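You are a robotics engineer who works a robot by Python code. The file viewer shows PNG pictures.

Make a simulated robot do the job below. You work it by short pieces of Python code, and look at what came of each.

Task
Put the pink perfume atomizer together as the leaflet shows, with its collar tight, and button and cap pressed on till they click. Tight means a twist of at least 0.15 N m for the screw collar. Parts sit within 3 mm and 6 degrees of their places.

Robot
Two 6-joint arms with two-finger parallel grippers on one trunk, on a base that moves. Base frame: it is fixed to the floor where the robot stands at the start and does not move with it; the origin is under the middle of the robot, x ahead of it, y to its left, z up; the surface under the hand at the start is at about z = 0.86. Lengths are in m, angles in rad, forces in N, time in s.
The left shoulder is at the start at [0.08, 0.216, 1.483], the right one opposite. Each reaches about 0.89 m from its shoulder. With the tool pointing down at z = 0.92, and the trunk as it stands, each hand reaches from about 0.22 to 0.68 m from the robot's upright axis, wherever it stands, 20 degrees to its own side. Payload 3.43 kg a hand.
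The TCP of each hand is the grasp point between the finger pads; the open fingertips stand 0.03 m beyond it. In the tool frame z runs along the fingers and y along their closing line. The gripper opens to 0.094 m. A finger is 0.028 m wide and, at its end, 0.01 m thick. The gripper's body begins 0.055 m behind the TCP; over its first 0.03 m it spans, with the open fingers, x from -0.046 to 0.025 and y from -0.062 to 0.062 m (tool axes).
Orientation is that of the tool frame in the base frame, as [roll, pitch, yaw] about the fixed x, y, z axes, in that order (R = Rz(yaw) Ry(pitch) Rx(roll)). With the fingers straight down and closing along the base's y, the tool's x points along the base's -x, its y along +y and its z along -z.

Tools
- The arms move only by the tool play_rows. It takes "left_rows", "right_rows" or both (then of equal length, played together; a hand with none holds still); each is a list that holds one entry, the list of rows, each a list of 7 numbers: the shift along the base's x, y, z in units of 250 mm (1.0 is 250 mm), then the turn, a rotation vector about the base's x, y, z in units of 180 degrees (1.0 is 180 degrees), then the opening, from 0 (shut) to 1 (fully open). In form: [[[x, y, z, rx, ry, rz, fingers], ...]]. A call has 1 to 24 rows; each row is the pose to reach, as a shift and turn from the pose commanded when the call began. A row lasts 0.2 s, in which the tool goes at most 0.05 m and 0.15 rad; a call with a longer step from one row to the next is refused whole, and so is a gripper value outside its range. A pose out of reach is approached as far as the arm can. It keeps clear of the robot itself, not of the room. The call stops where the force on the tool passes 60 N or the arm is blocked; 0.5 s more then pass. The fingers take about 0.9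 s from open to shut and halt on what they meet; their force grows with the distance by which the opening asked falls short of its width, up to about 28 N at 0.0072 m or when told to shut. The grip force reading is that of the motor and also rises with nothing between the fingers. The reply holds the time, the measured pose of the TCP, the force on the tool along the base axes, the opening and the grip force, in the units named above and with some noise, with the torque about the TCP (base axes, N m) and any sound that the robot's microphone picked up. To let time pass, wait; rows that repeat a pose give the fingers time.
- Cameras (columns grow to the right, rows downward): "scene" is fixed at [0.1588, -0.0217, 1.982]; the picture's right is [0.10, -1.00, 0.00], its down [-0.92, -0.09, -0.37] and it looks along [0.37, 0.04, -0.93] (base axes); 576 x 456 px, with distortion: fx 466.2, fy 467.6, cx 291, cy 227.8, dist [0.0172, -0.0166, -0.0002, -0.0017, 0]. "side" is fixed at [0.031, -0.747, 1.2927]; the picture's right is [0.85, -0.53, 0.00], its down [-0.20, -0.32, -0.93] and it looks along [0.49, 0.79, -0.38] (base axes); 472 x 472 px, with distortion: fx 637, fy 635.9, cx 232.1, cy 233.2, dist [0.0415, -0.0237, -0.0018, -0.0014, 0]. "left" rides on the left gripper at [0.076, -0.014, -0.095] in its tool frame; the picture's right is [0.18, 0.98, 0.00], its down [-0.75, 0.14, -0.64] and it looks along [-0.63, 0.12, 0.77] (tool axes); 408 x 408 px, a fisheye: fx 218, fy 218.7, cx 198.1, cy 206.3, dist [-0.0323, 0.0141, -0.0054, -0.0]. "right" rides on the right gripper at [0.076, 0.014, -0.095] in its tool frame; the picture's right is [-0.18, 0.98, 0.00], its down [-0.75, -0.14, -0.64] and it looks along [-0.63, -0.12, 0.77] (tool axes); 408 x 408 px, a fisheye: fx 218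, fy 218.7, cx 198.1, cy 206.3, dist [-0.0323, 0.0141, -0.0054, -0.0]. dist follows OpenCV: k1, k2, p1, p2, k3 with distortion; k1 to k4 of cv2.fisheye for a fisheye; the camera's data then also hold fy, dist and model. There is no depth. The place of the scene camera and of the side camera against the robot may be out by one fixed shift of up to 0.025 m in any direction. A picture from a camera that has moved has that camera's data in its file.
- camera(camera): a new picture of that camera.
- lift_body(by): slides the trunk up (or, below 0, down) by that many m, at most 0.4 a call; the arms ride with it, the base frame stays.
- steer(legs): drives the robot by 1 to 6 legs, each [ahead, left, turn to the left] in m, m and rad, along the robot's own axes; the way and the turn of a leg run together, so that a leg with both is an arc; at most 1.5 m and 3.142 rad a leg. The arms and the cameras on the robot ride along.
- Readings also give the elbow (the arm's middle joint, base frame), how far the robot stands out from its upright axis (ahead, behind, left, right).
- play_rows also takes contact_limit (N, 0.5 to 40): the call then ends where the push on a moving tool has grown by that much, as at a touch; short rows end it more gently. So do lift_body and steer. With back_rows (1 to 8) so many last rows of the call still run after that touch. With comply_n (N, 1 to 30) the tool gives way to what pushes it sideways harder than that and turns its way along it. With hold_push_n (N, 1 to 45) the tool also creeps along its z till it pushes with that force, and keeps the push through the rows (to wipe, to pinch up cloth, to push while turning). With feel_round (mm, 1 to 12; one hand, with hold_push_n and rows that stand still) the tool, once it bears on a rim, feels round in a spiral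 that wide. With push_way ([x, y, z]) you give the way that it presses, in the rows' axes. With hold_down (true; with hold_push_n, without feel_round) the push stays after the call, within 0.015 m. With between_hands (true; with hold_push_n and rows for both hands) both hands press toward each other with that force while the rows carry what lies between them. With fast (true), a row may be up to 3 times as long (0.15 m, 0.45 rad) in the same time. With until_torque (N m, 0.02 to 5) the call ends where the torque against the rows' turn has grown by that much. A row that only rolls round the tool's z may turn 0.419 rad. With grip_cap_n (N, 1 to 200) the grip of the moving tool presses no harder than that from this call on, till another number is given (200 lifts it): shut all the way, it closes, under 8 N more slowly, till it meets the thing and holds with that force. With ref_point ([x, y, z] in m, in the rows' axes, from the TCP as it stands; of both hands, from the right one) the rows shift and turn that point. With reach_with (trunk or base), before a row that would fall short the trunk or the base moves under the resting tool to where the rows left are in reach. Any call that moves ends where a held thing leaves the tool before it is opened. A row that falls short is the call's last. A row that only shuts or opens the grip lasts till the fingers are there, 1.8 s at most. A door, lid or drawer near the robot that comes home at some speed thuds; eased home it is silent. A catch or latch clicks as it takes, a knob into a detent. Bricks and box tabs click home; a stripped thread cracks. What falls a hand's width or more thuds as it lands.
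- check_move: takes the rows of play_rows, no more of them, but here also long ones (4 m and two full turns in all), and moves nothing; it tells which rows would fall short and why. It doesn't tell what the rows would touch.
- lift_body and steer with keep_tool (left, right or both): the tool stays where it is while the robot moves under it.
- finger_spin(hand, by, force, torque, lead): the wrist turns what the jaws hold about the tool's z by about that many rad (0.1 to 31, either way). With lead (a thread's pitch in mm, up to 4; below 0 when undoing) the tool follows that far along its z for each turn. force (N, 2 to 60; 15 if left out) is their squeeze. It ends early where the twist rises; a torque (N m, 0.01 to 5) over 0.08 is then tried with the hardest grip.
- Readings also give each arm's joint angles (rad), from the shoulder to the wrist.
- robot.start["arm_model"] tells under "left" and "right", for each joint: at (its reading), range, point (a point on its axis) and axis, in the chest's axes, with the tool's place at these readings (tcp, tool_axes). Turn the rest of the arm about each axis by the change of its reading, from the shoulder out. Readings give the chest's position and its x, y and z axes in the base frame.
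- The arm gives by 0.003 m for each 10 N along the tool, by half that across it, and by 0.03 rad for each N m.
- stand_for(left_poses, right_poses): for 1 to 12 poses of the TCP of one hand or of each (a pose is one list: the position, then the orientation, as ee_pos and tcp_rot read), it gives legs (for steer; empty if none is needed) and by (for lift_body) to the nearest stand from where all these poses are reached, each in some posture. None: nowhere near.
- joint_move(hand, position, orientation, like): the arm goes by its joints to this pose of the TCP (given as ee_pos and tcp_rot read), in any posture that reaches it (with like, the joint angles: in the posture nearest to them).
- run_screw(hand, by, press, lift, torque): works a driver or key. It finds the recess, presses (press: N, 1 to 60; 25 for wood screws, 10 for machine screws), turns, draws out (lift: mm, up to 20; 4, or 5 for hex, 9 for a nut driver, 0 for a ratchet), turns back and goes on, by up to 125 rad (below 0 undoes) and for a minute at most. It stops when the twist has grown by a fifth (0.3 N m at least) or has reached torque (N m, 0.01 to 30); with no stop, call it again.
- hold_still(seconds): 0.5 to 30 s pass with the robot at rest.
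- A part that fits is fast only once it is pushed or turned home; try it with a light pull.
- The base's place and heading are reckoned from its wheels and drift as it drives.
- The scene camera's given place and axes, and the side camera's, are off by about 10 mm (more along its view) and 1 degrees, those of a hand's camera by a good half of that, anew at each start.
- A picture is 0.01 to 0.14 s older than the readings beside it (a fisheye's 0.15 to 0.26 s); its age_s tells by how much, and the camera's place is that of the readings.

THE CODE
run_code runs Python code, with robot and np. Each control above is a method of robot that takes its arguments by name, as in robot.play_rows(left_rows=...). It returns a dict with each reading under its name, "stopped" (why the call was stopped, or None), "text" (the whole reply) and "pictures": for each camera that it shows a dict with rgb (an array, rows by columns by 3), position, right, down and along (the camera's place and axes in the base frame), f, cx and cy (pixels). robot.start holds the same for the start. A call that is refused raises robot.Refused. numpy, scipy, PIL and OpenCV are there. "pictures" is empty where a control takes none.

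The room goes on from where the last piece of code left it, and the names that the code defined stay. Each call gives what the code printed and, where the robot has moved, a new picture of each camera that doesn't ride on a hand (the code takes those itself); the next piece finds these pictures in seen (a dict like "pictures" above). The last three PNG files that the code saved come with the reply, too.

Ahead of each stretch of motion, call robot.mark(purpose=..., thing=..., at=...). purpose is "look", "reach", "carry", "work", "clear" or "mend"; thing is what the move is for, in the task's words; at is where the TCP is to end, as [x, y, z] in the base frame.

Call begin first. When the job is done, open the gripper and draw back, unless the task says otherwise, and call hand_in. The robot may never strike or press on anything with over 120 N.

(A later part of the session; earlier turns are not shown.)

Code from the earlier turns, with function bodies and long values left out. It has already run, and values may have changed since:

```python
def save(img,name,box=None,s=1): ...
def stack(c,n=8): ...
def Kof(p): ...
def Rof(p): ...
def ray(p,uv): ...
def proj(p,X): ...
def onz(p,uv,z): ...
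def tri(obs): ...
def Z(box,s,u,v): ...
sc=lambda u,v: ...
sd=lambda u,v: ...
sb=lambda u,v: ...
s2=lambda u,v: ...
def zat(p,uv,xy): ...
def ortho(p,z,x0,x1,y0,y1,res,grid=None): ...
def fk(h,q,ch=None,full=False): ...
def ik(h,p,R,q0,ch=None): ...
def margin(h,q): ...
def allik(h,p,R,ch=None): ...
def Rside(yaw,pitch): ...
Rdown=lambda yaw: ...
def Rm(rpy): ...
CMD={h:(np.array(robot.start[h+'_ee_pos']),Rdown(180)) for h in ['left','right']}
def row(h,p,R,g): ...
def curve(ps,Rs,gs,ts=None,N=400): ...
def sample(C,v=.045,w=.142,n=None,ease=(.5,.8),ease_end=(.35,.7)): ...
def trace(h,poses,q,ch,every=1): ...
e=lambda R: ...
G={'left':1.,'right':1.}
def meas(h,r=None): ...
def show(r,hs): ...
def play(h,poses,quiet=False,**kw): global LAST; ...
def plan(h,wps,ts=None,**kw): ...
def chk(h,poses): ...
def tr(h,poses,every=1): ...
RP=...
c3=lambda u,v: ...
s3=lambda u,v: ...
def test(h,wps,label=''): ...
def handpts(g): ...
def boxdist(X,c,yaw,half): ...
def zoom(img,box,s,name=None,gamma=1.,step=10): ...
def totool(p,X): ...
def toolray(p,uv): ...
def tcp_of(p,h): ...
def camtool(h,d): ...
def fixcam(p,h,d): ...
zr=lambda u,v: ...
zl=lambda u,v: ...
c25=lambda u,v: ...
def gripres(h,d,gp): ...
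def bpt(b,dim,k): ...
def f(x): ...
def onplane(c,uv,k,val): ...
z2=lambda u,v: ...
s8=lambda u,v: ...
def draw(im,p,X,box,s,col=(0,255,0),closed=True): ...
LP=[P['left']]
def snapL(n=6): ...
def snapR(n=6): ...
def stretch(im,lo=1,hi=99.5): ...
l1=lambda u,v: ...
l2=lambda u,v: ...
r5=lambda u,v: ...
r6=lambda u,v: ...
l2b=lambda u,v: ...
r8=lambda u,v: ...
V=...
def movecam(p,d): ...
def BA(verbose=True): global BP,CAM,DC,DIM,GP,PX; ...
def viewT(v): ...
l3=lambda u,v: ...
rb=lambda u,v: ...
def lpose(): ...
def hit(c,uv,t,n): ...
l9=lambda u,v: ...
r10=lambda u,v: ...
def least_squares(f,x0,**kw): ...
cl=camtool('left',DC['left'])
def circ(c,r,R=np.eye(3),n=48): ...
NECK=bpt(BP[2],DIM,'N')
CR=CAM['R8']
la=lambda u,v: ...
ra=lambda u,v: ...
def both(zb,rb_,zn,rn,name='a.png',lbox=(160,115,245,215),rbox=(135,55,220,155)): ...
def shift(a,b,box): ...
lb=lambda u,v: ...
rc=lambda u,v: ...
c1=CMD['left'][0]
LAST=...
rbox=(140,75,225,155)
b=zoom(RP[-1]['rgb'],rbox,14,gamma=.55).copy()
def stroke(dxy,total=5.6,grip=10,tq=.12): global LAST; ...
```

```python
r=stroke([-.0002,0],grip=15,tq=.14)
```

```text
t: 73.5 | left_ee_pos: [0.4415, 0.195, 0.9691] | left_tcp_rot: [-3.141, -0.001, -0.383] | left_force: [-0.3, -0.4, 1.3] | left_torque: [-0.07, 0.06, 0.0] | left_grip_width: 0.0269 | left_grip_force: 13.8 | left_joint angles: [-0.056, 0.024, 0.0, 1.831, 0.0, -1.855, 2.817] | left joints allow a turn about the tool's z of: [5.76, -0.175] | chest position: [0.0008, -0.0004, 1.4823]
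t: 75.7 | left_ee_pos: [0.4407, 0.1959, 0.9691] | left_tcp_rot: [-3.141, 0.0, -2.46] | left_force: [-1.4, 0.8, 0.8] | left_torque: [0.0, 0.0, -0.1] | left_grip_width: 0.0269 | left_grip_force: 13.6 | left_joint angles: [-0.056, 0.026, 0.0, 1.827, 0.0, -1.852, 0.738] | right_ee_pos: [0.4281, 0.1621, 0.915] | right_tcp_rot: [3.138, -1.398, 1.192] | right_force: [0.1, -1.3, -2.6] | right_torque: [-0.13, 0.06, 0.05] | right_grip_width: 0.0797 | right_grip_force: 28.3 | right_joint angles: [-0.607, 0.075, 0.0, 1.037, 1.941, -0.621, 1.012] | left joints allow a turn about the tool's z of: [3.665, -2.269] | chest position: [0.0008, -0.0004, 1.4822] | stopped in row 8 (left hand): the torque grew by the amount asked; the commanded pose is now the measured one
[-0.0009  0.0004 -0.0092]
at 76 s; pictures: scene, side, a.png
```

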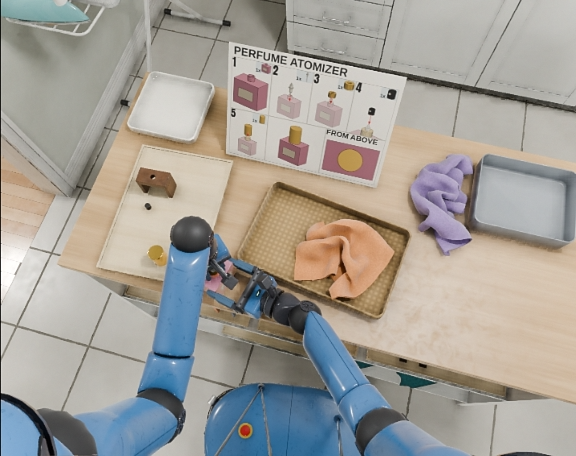

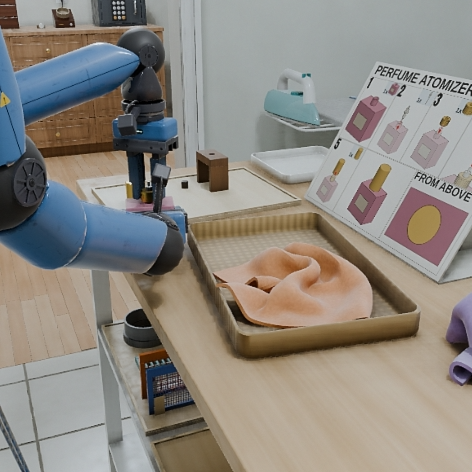

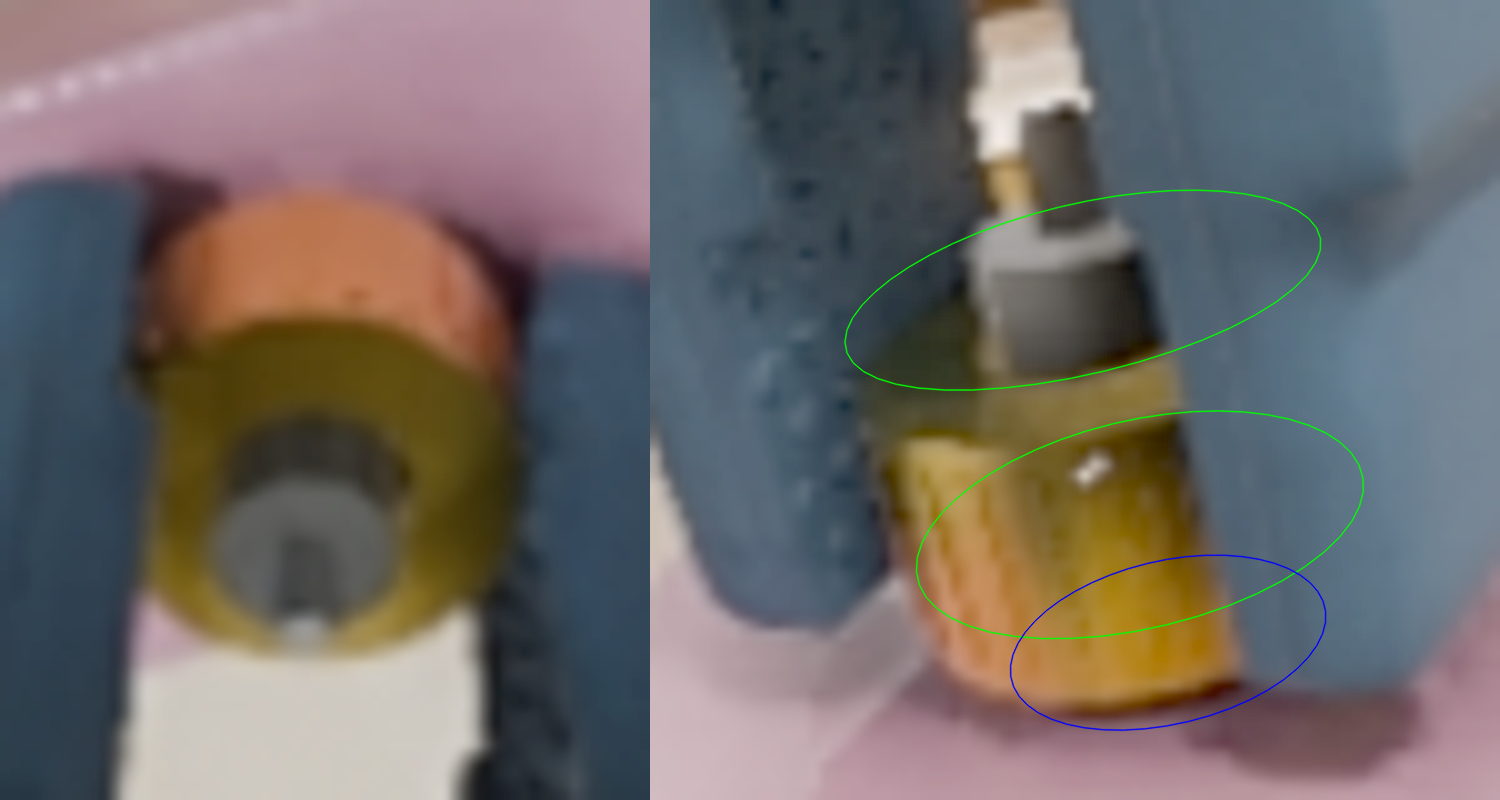

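```python
ang=np.arange(1,17)*.03
r=robot.play_rows(left_rows=[[[0,0,0,0,0,float(-a/np.pi),0] for a in ang]],until_torque=.32,grip_cap_n=19); LAST=r; show(r,['left','right']); snapL(); snapR()
save(np.hstack([zoom(LP[-1]['rgb'],(170,135,235,215),10,gamma=.8),zoom(RP[-1]['rgb'],rbox,10,gamma=.55)]),'a.png')
```

```text
t: 79.5 | left_ee_pos: [0.4413, 0.1955, 0.9695] | left_tcp_rot: [-3.135, 0.001, -2.935] | left_force: [0.4, -0.1, 1.3] | left_torque: [-0.03, -0.02, 0.05] | left_grip_width: 0.0272 | left_grip_force: 17.6 | left_joint angles: [-0.052, 0.026, 0.0, 1.827, 0.003, -1.85, 0.26] | right_ee_pos: [0.428, 0.1623, 0.915] | right_tcp_rot: [3.136, -1.398, 1.191] | right_force: [-0.6, 1.0, -1.9] | right_torque: [-0.02, 0.0, -0.05] | right_grip_width: 0.0797 | right_grip_force: 28.6 | right_joint angles: [-0.611, 0.073, 0.0, 1.038, 1.946, -0.616, 1.009] | left joints allow a turn about the tool's z of: [3.142, -2.618] | chest position: [0.0007, -0.0004, 1.4823]
at 79 s; pictures: scene, side, a.png
```

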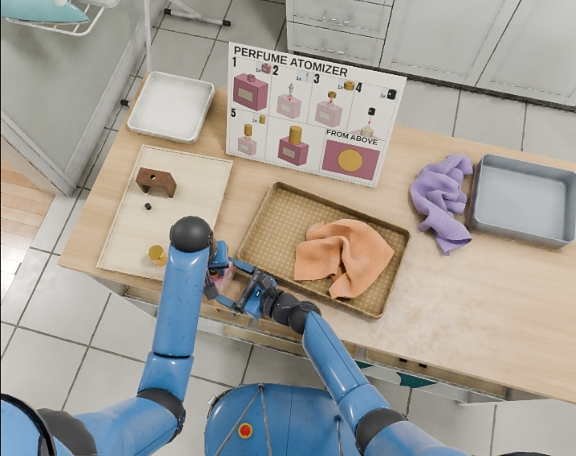

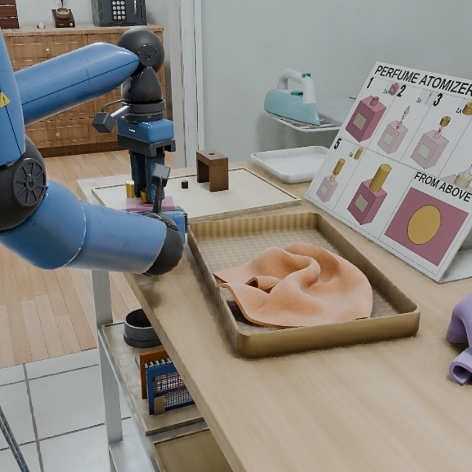

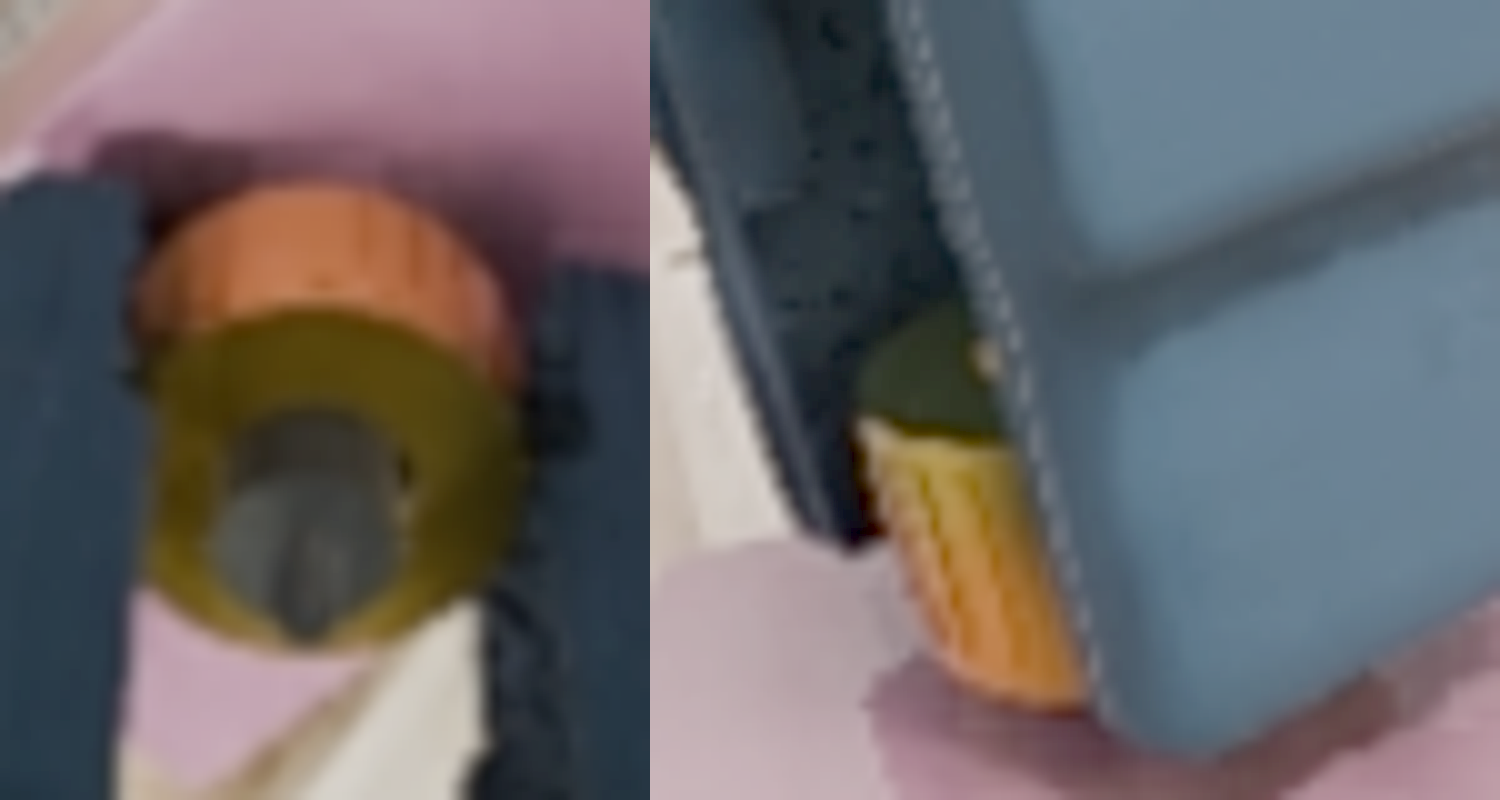

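```python
ang=np.arange(1,17)*.03
r=robot.play_rows(left_rows=[[[0,0,0,0,0,float(-a/np.pi),0] for a in ang]],until_torque=.18,grip_cap_n=22); LAST=r; show(r,['left','right']); snapL(); snapR()
save(np.hstack([zoom(LP[-1]['rgb'],(170,135,235,215),10,gamma=.8),zoom(RP[-1]['rgb'],rbox,10,gamma=.55)]),'a.png')
```

```text
t: 80.9 | left_ee_pos: [0.4412, 0.1952, 0.9696] | left_tcp_rot: [-3.139, -0.001, -3.05] | left_force: [-2.4, -0.9, 0.9] | left_torque: [0.08, -0.01, -0.06] | left_grip_width: 0.0269 | left_grip_force: 16.3 | left_joint angles: [-0.052, 0.026, 0.0, 1.826, 0.005, -1.852, 0.148] | right_ee_pos: [0.4285, 0.1612, 0.9135] | right_tcp_rot: [3.136, -1.398, 1.192] | right_force: [1.1, 0.2, -2.1] | right_torque: [-0.19, 0.17, 0.09] | right_grip_width: 0.0797 | right_grip_force: 28.2 | right_joint angles: [-0.609, 0.075, 0.0, 1.037, 1.944, -0.618, 1.009] | left joints allow a turn about the tool's z of: [3.142, -2.793] | chest position: [0.0009, -0.0005, 1.4823] | stopped in row 5 (left hand): the torque grew by the amount asked; the commanded pose is now the measured one
at 81 s; pictures: scene, side, a.png
```

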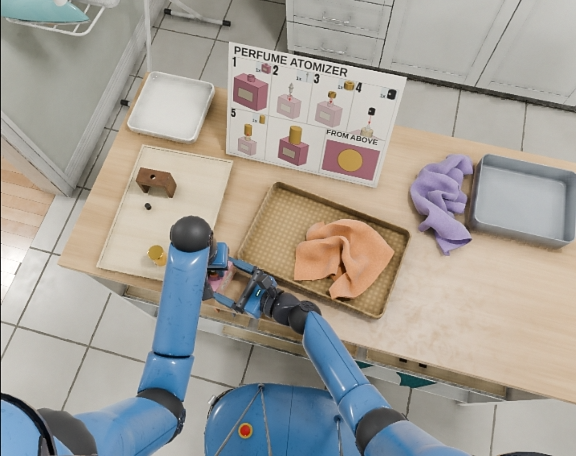

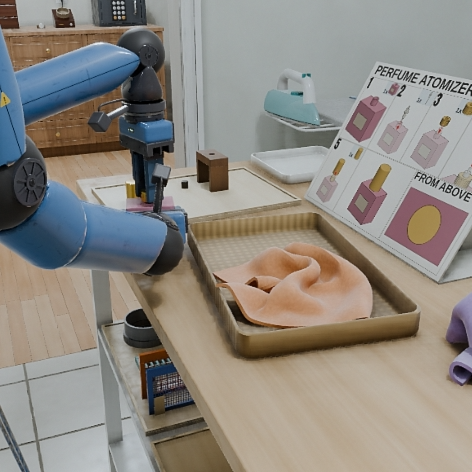

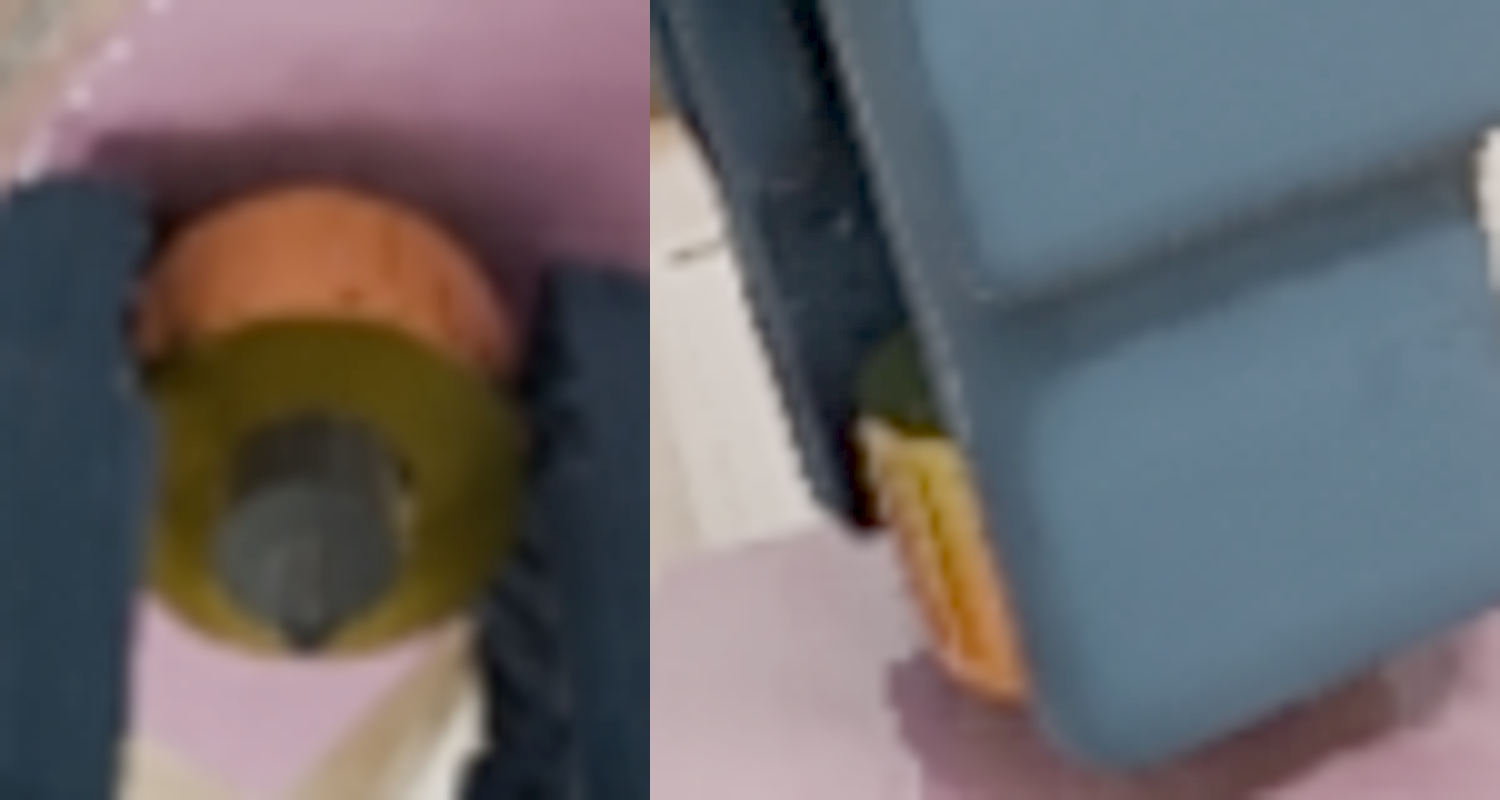

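```python
ang=np.arange(1,15)*.025
r=robot.play_rows(left_rows=[[[0,0,0,0,0,float(-a/np.pi),0] for a in ang]],until_torque=.31,grip_cap_n=200); LAST=r; show(r,['left','right']); snapL(); snapR()
save(np.hstack([zoom(LP[-1]['rgb'],(170,135,235,215),10,gamma=.8),zoom(RP[-1]['rgb'],rbox,10,gamma=.55)]),'a.png')
# button nozzle, from the earlier pictures
a=zoom(LP[1]['rgb'],(60,97,90,127),21,gamma=.7).copy(); b=zoom(V['L3'][1]['rgb'],(223,0,253,30),21,gamma=.7).copy()
for im,v_,bx in((a,'L1',(60,97)),(b,'L3',(223,0))):
    draw(im,CAM[v_],circ(PX['btn'],.0065),bx,21); draw(im,CAM[v_],circ(PX['btn']-[0,0,.0145],.0065),bx,21,(255,0,0))
save(np.hstack([a,b]),'b.png')
```

```text
t: 81.9 | left_ee_pos: [0.441, 0.1953, 0.9696] | left_tcp_rot: [-3.137, 0.0, -3.081] | left_force: [-0.7, -0.8, 2.2] | left_torque: [0.22, -0.04, 0.02] | left_grip_width: 0.0267 | left_grip_force: 27.7 | left_joint angles: [-0.052, 0.026, 0.0, 1.826, 0.005, -1.852, 0.117] | right_ee_pos: [0.4281, 0.1612, 0.9136] | right_tcp_rot: [3.136, -1.397, 1.185] | right_force: [-0.1, -0.2, -1.1] | right_torque: [-0.22, -0.03, -0.1] | right_grip_width: 0.0797 | right_grip_force: 27.6 | right_joint angles: [-0.613, 0.072, 0.0, 1.044, 1.948, -0.607, 1.009] | left joints allow a turn about the tool's z of: [3.142, -2.793] | chest position: [0.0007, -0.0004, 1.4823] | stopped in row 3 (left hand): the torque grew by the amount asked; the commanded pose is now the measured one
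at 82 s; pictures: scene, side, a.png, b.png
```

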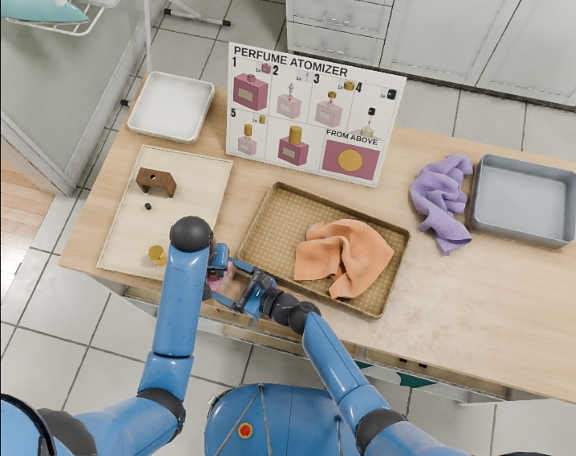

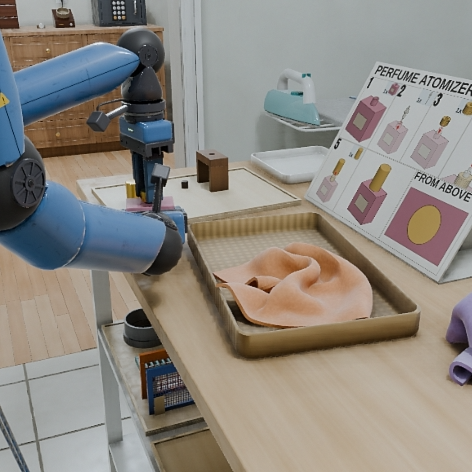

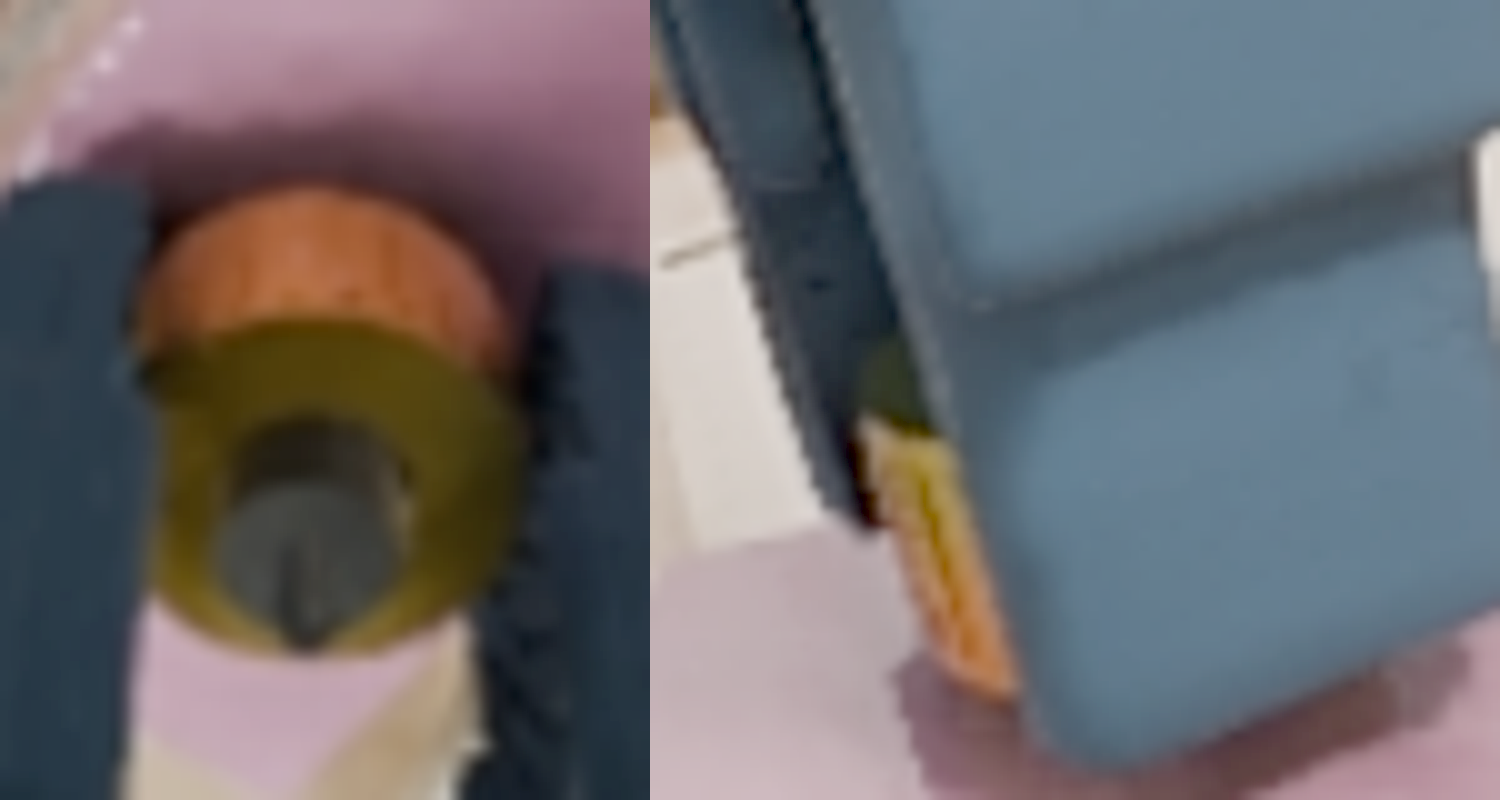

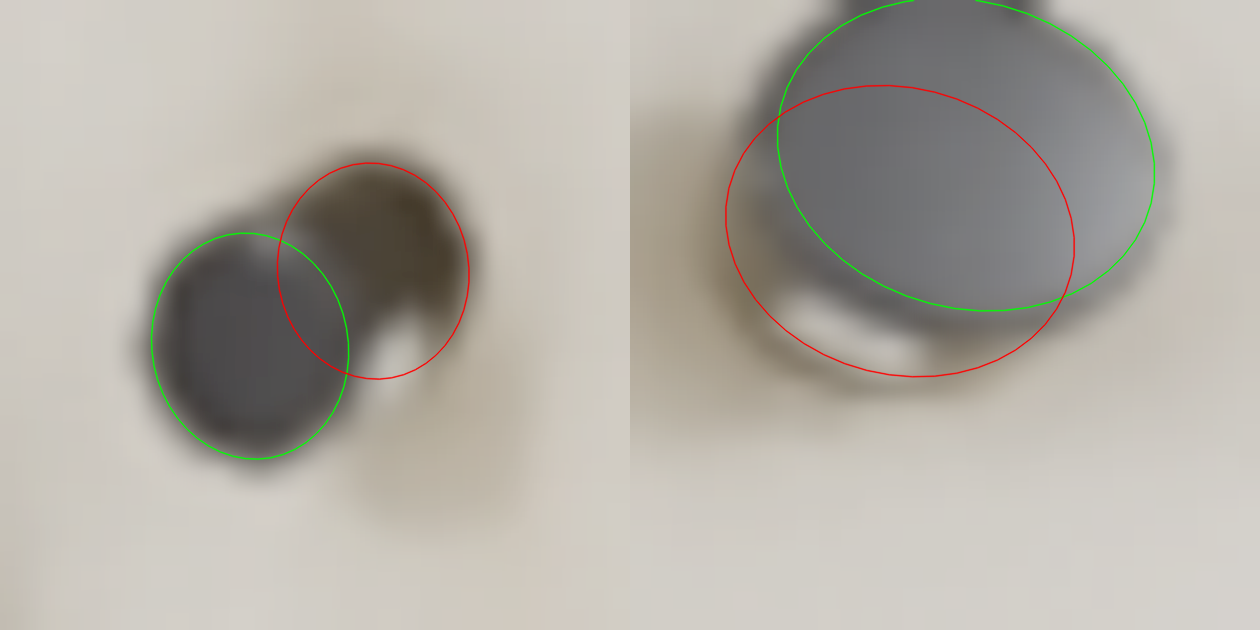

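```python
N_,e_=tri([(CAM['L1'],Z((60,97),21,392,358)),(CAM['L3'],Z((223,0),21,217,335))]); BT=PX['btn']; d=N_-BT; nz=np.degrees(np.arctan2(d[1],d[0])); print(d,e_,nz,BT)
d2=onz(CAM['L3'],Z((223,0),21,217,335),BT[2]-.005)-onz(CAM['L3'],Z((223,0),21,333,160),BT[2]); nz2=np.degrees(np.arctan2(d2[1],d2[0])); print(d2,nz2)
t,R=lpose(); CMD['left']=(t,R); G['left']=0; yw=np.degrees(np.arctan2(R[1,0],R[0,0]))%360; print(t,yw)
nz=round((nz+nz2)/2); Rb_=Rdown(nz)
p1=[(t,R,.46),(t+[.003,0,.012],R,.46),(t+[.016,.001,.03],R,.46)]
poses=sample(curve([p1[-1][0],[.495,.225,1.008],[.575,.36,.98],[BT[0]-.001,BT[1],.935]],[R,Rdown(yw-8),Rdown(nz+10),Rb_],[.46,.44,.34,.31]),ease=(.7,),ease_end=(.2,.5,.8))
STAND=(np.array([.6715,.389,.903]),-6,[.02,.04,.035])
print(np.array([boxdist(p+handpts(g)@R.T,*STAND) for p,R,g in poses]))
if chk('left',p1+poses+[(np.array([BT[0],BT[1],.901]),Rb_,.3)]):
    robot.mark(purpose='clear',thing='collar',at=list(p1[-1][0])); play('left',p1,True)
    robot.mark(purpose='reach',thing='button',at=[BT[0],BT[1],.902]); play('left',poses)
    snapL(); snapR(); RCOL=RP[-1]; save(LP[-1]['rgb'],'a.png',None,3); zoom(RP[-1]['rgb'],(135,40,275,160),9,'b.png'); zoom(LP[-1]['rgb'],(165,130,235,200),15,'c.png',.8)
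```

```text
[-0.0059  0.0043 -0.005 ] [0.0004 0.0004] 143.56998134269386 [0.6151 0.4094 0.8828]
[-0.0058  0.0045 -0.005 ] 142.42996266537793
[0.4411 0.1955 0.9684] 183.52568390478118
[0.1921 0.1536 0.118  0.0869 0.0633 0.0418 0.0269 0.0181 0.0134]
13 rows: every row is in reach
t: 86.0 | left_ee_pos: [0.6139, 0.4094, 0.9351] | left_tcp_rot: [3.14, -0.002, 2.498] | left_force: [0.6, 0.3, 0.3] | left_torque: [0.01, 0.02, -0.02] | left_grip_width: 0.0283 | left_grip_force: 0.0 | left_joint angles: [0.349, 0.688, 0.0, 0.731, -0.002, -1.419, -0.991] | left joints allow a turn about the tool's z of: [1.92, -3.84] | chest position: [0.0009, -0.0004, 1.4823]
stopped: None err [-0.0002 -0.      0.0001] [0.0025 0.0006 0.0022]
at 86 s; pictures: scene, side, a.png, b.png, c.png
```

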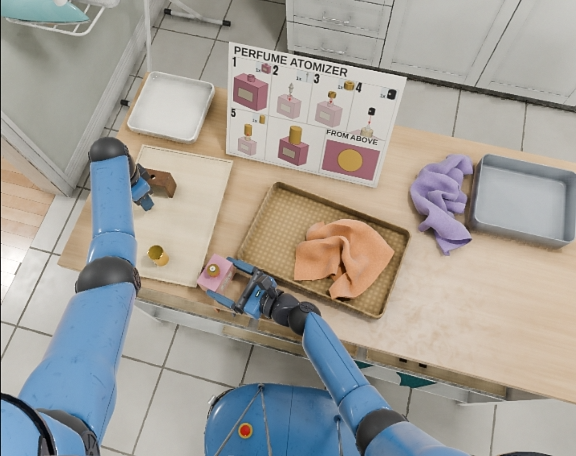

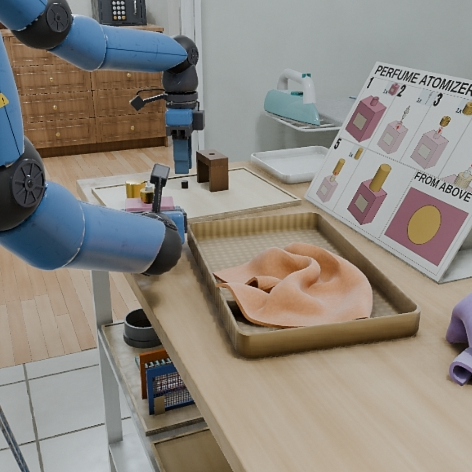

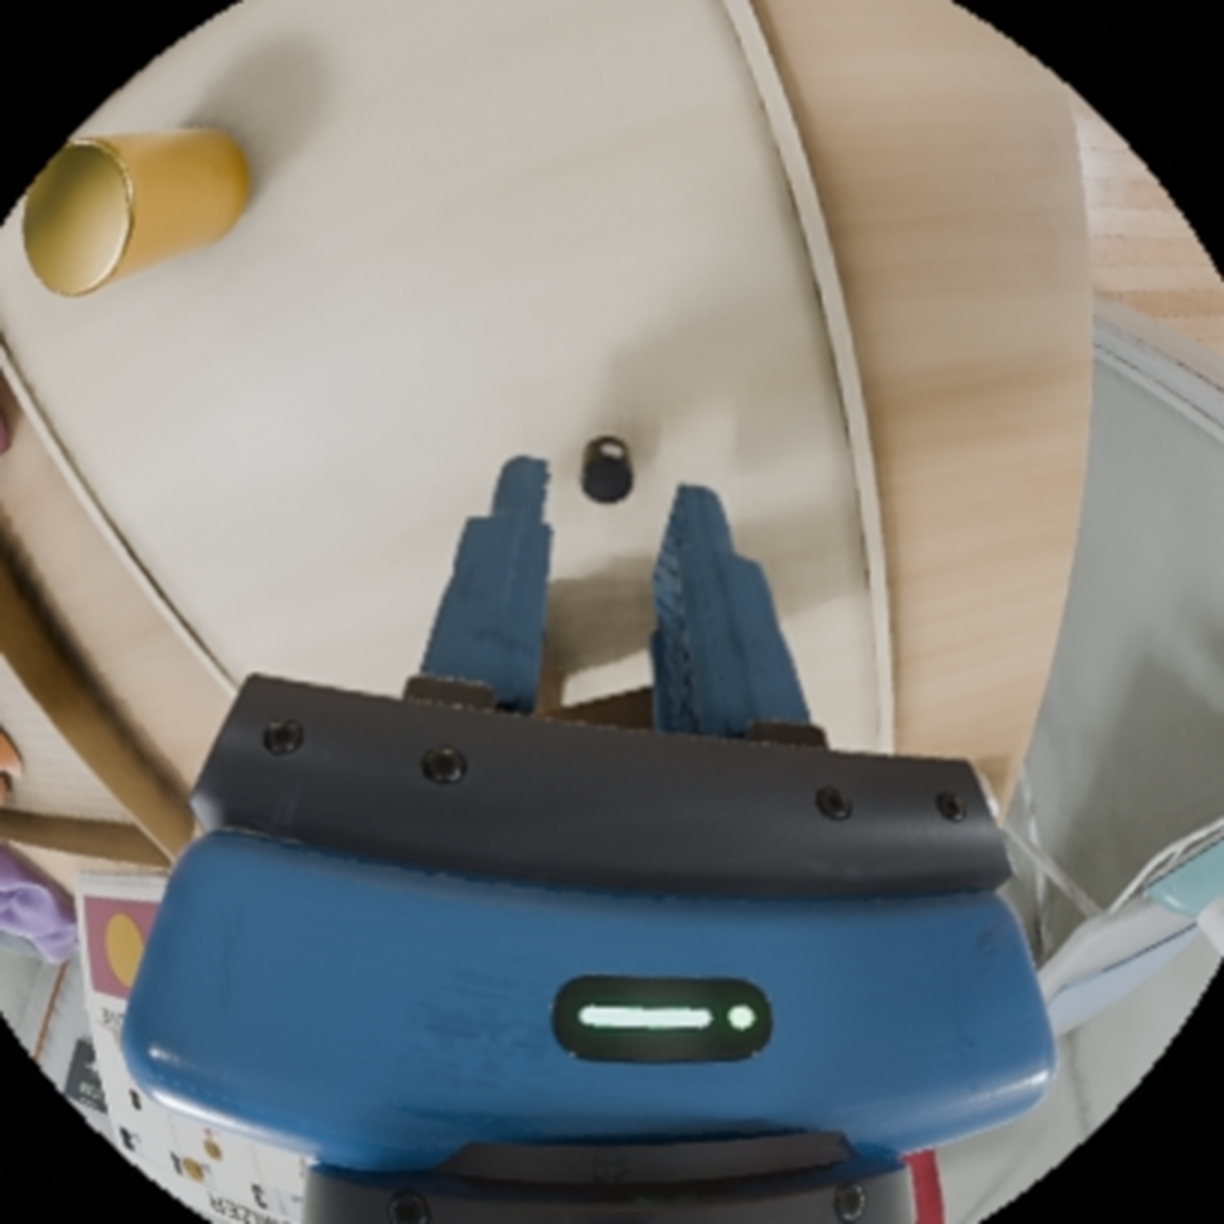

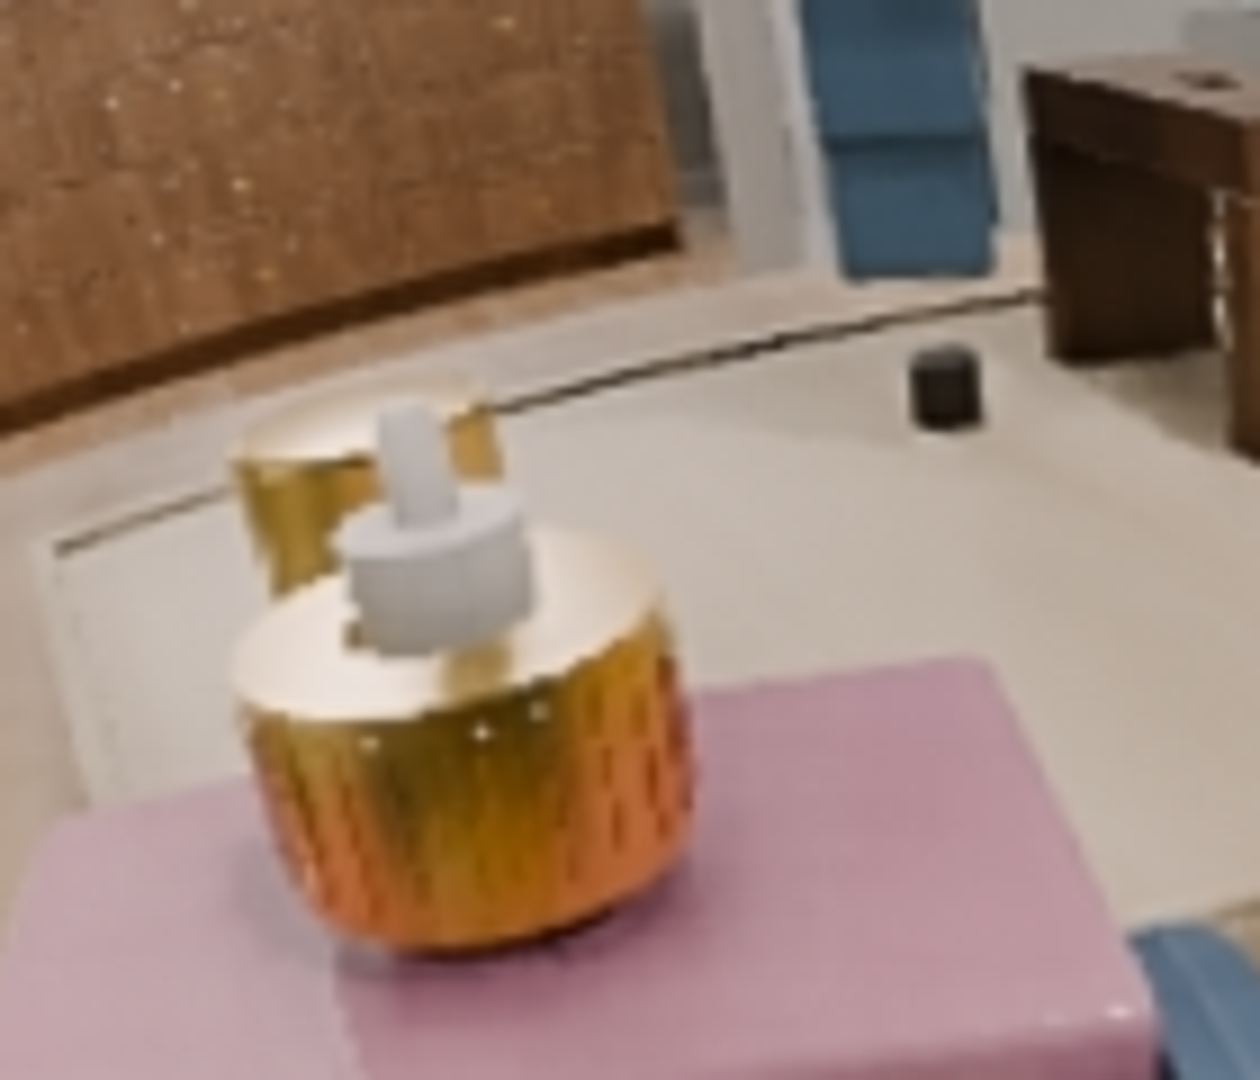

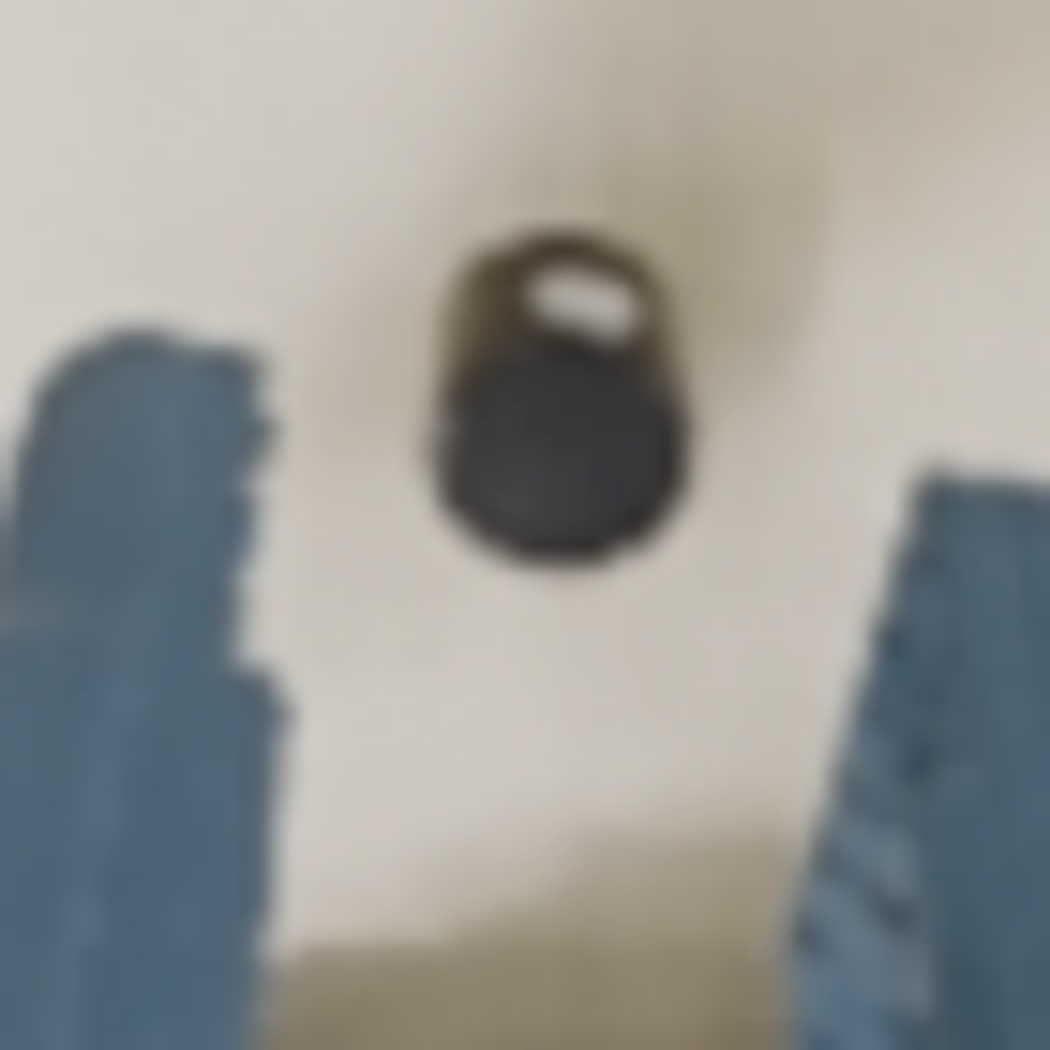

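```python
l15=lambda u,v:Z((165,130),15,u,v); t,R=lpose(); h=t[2]-BT[2]
b_=onplane(cl,l15(562,455),2,h); n_=onplane(cl,l15(586,303),2,h+.005); print(b_,n_-b_,np.degrees(np.arctan2(*(n_-b_)[1::-1])))
d=R@(b_-[0,0,.0195]); tg=(CMD['left'][0]+t)/2+d; print(d,tg)
play('left',plan('left',[(tg+[0,0,.016],Rb_,.3),(tg,Rb_,.29)],v=.014,ease_end=(.25,.6))); snapL(); snapR()
def btnview(name='a.png'):
    im=zoom(LP[-1]['rgb'],(175,150,230,205),14,gamma=.6).copy(); draw(im,cl,circ([0,0,.0195],.007),(175,150),14); return im
save(np.hstack([btnview(),zoom(RP[-1]['rgb'],(215,50,270,105),14)]),'a.png')
```

```text
[0.     0.0011 0.0521] [0.0069 0.0001 0.005 ] 0.6244776549584349
[ 0.0006  0.001  -0.0326] [0.6141 0.4107 0.9023]
t: 87.4 | left_ee_pos: [0.6148, 0.4107, 0.9009] | left_tcp_rot: [3.14, -0.002, 2.498] | left_force: [-0.1, 0.1, 0.0] | left_torque: [0.02, -0.03, -0.03] | left_grip_width: 0.0283 | left_grip_force: 0.1 | left_joint angles: [0.351, 0.801, 0.0, 0.398, -0.002, -1.201, -0.993] | left joints allow a turn about the tool's z of: [1.92, -4.014] | chest position: [0.001, -0.0003, 1.4823]
stopped: None err [ 0.0007 -0.     -0.0014] [0.0025 0.0006 0.0022]
at 87 s; pictures: scene, side, a.png
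```

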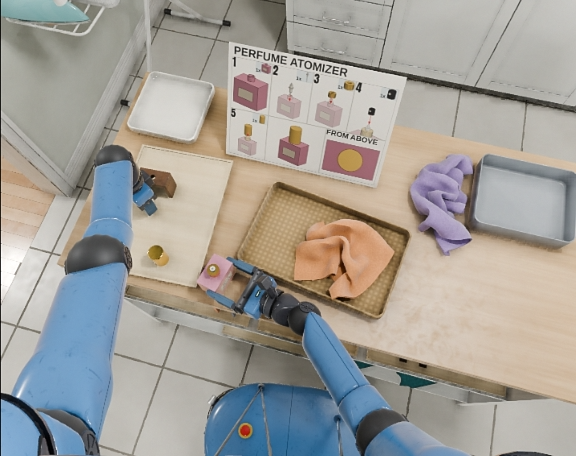

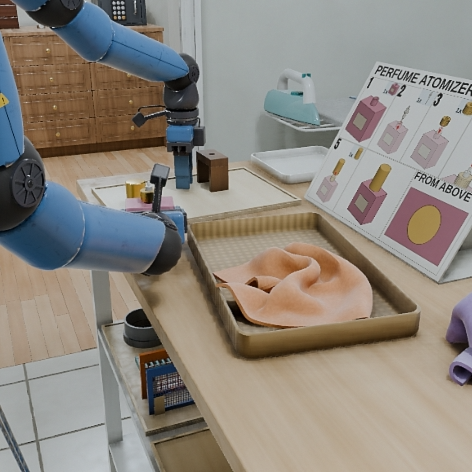

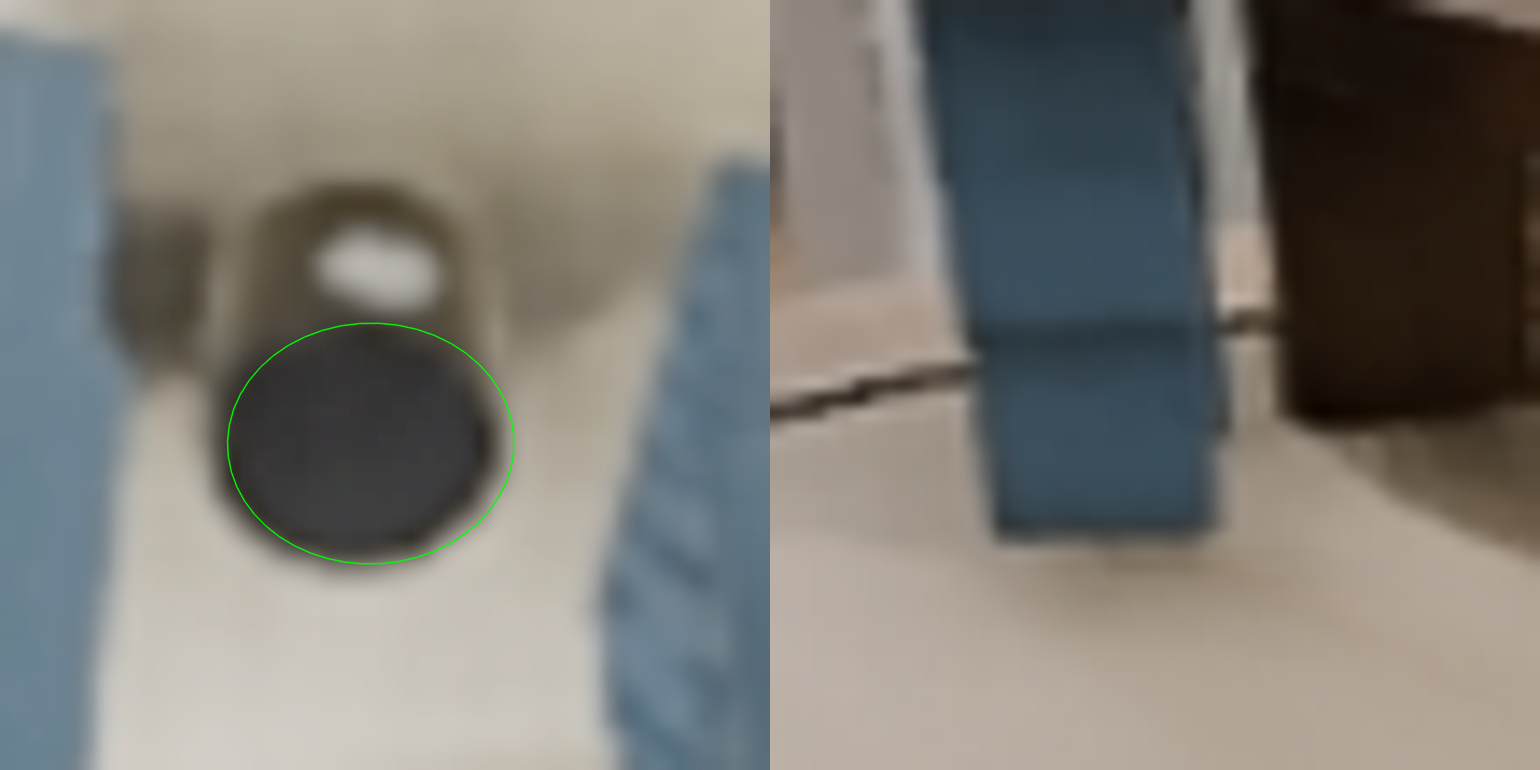

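```python
play('left',[(tg,Rb_,0)]); snapL(); a=btnview()
Rn=Rdown(248); pb=np.array([.441,.195,1.0075])
poses=plan('left',[([.604,.405,.945],Rdown(146),0),([.53,.31,1.0],Rdown(195),0),([.452,.21,1.012],Rdown(243),0),(pb,Rn,0)],v=.042,ease=(.35,.7),ease_end=(.15,.4,.8))
print(np.array([boxdist(p+handpts(.15)@R.T,*STAND) for p,R,g in poses]))
if LAST['left_grip_width']>.01 and chk('left',poses):
    robot.mark(purpose='carry',thing='button',at=[.441,.195,.996])
    play('left',poses); snapL(); snapR()
    save(np.hstack([a,btnview()]),'a.png')
    both(.034,.007,0,0,'b.png',lbox=(160,100,245,200),rbox=(135,30,220,130))
```

```text
t: 88.2 | left_ee_pos: [0.6148, 0.4104, 0.901] | left_tcp_rot: [-3.141, -0.002, 2.498] | left_force: [0.5, -0.5, 1.2] | left_mean force: [0.02, -0.02, 0.66] | left_torque: [-0.02, -0.01, -0.01] | left_grip_width: 0.0136 | left_grip_force: 27.3 | left_joint angles: [0.351, 0.805, 0.0, 0.393, -0.002, -1.199, -0.993] | left joints allow a turn about the tool's z of: [1.92, -4.014] | chest position: [0.001, -0.0004, 1.4823]
stopped: None err [ 0.0007 -0.0003 -0.0013] [0.0007 0.002  0.0022]
[0.0189 0.0274 0.0367 0.0474 0.0605 0.0746 0.0899 0.107  0.1244 0.1433 0.1621 0.1805 0.1984 0.215  0.2283 0.2381 0.2415]
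17 rows: every row is in reach
t: 92.0 | left_ee_pos: [0.4415, 0.195, 1.0074] | left_tcp_rot: [3.14, 0.004, -1.949] | left_force: [-0.5, 0.5, -0.5] | left_torque: [-0.03, 0.01, 0.0] | left_grip_width: 0.0136 | left_grip_force: 28.4 | left_joint angles: [-0.058, 0.049, 0.0, 1.925, -0.003, -1.972, 1.248] | left joints allow a turn about the tool's z of: [4.189, -1.745] | chest position: [0.0009, -0.0003, 1.4823]
stopped: None err [ 0.0005  0.     -0.0001] [ 0.0043 -0.      0.0058]
[0.0009 0.0009 0.0601]
at 92 s; pictures: scene, side, a.png, b.png
```

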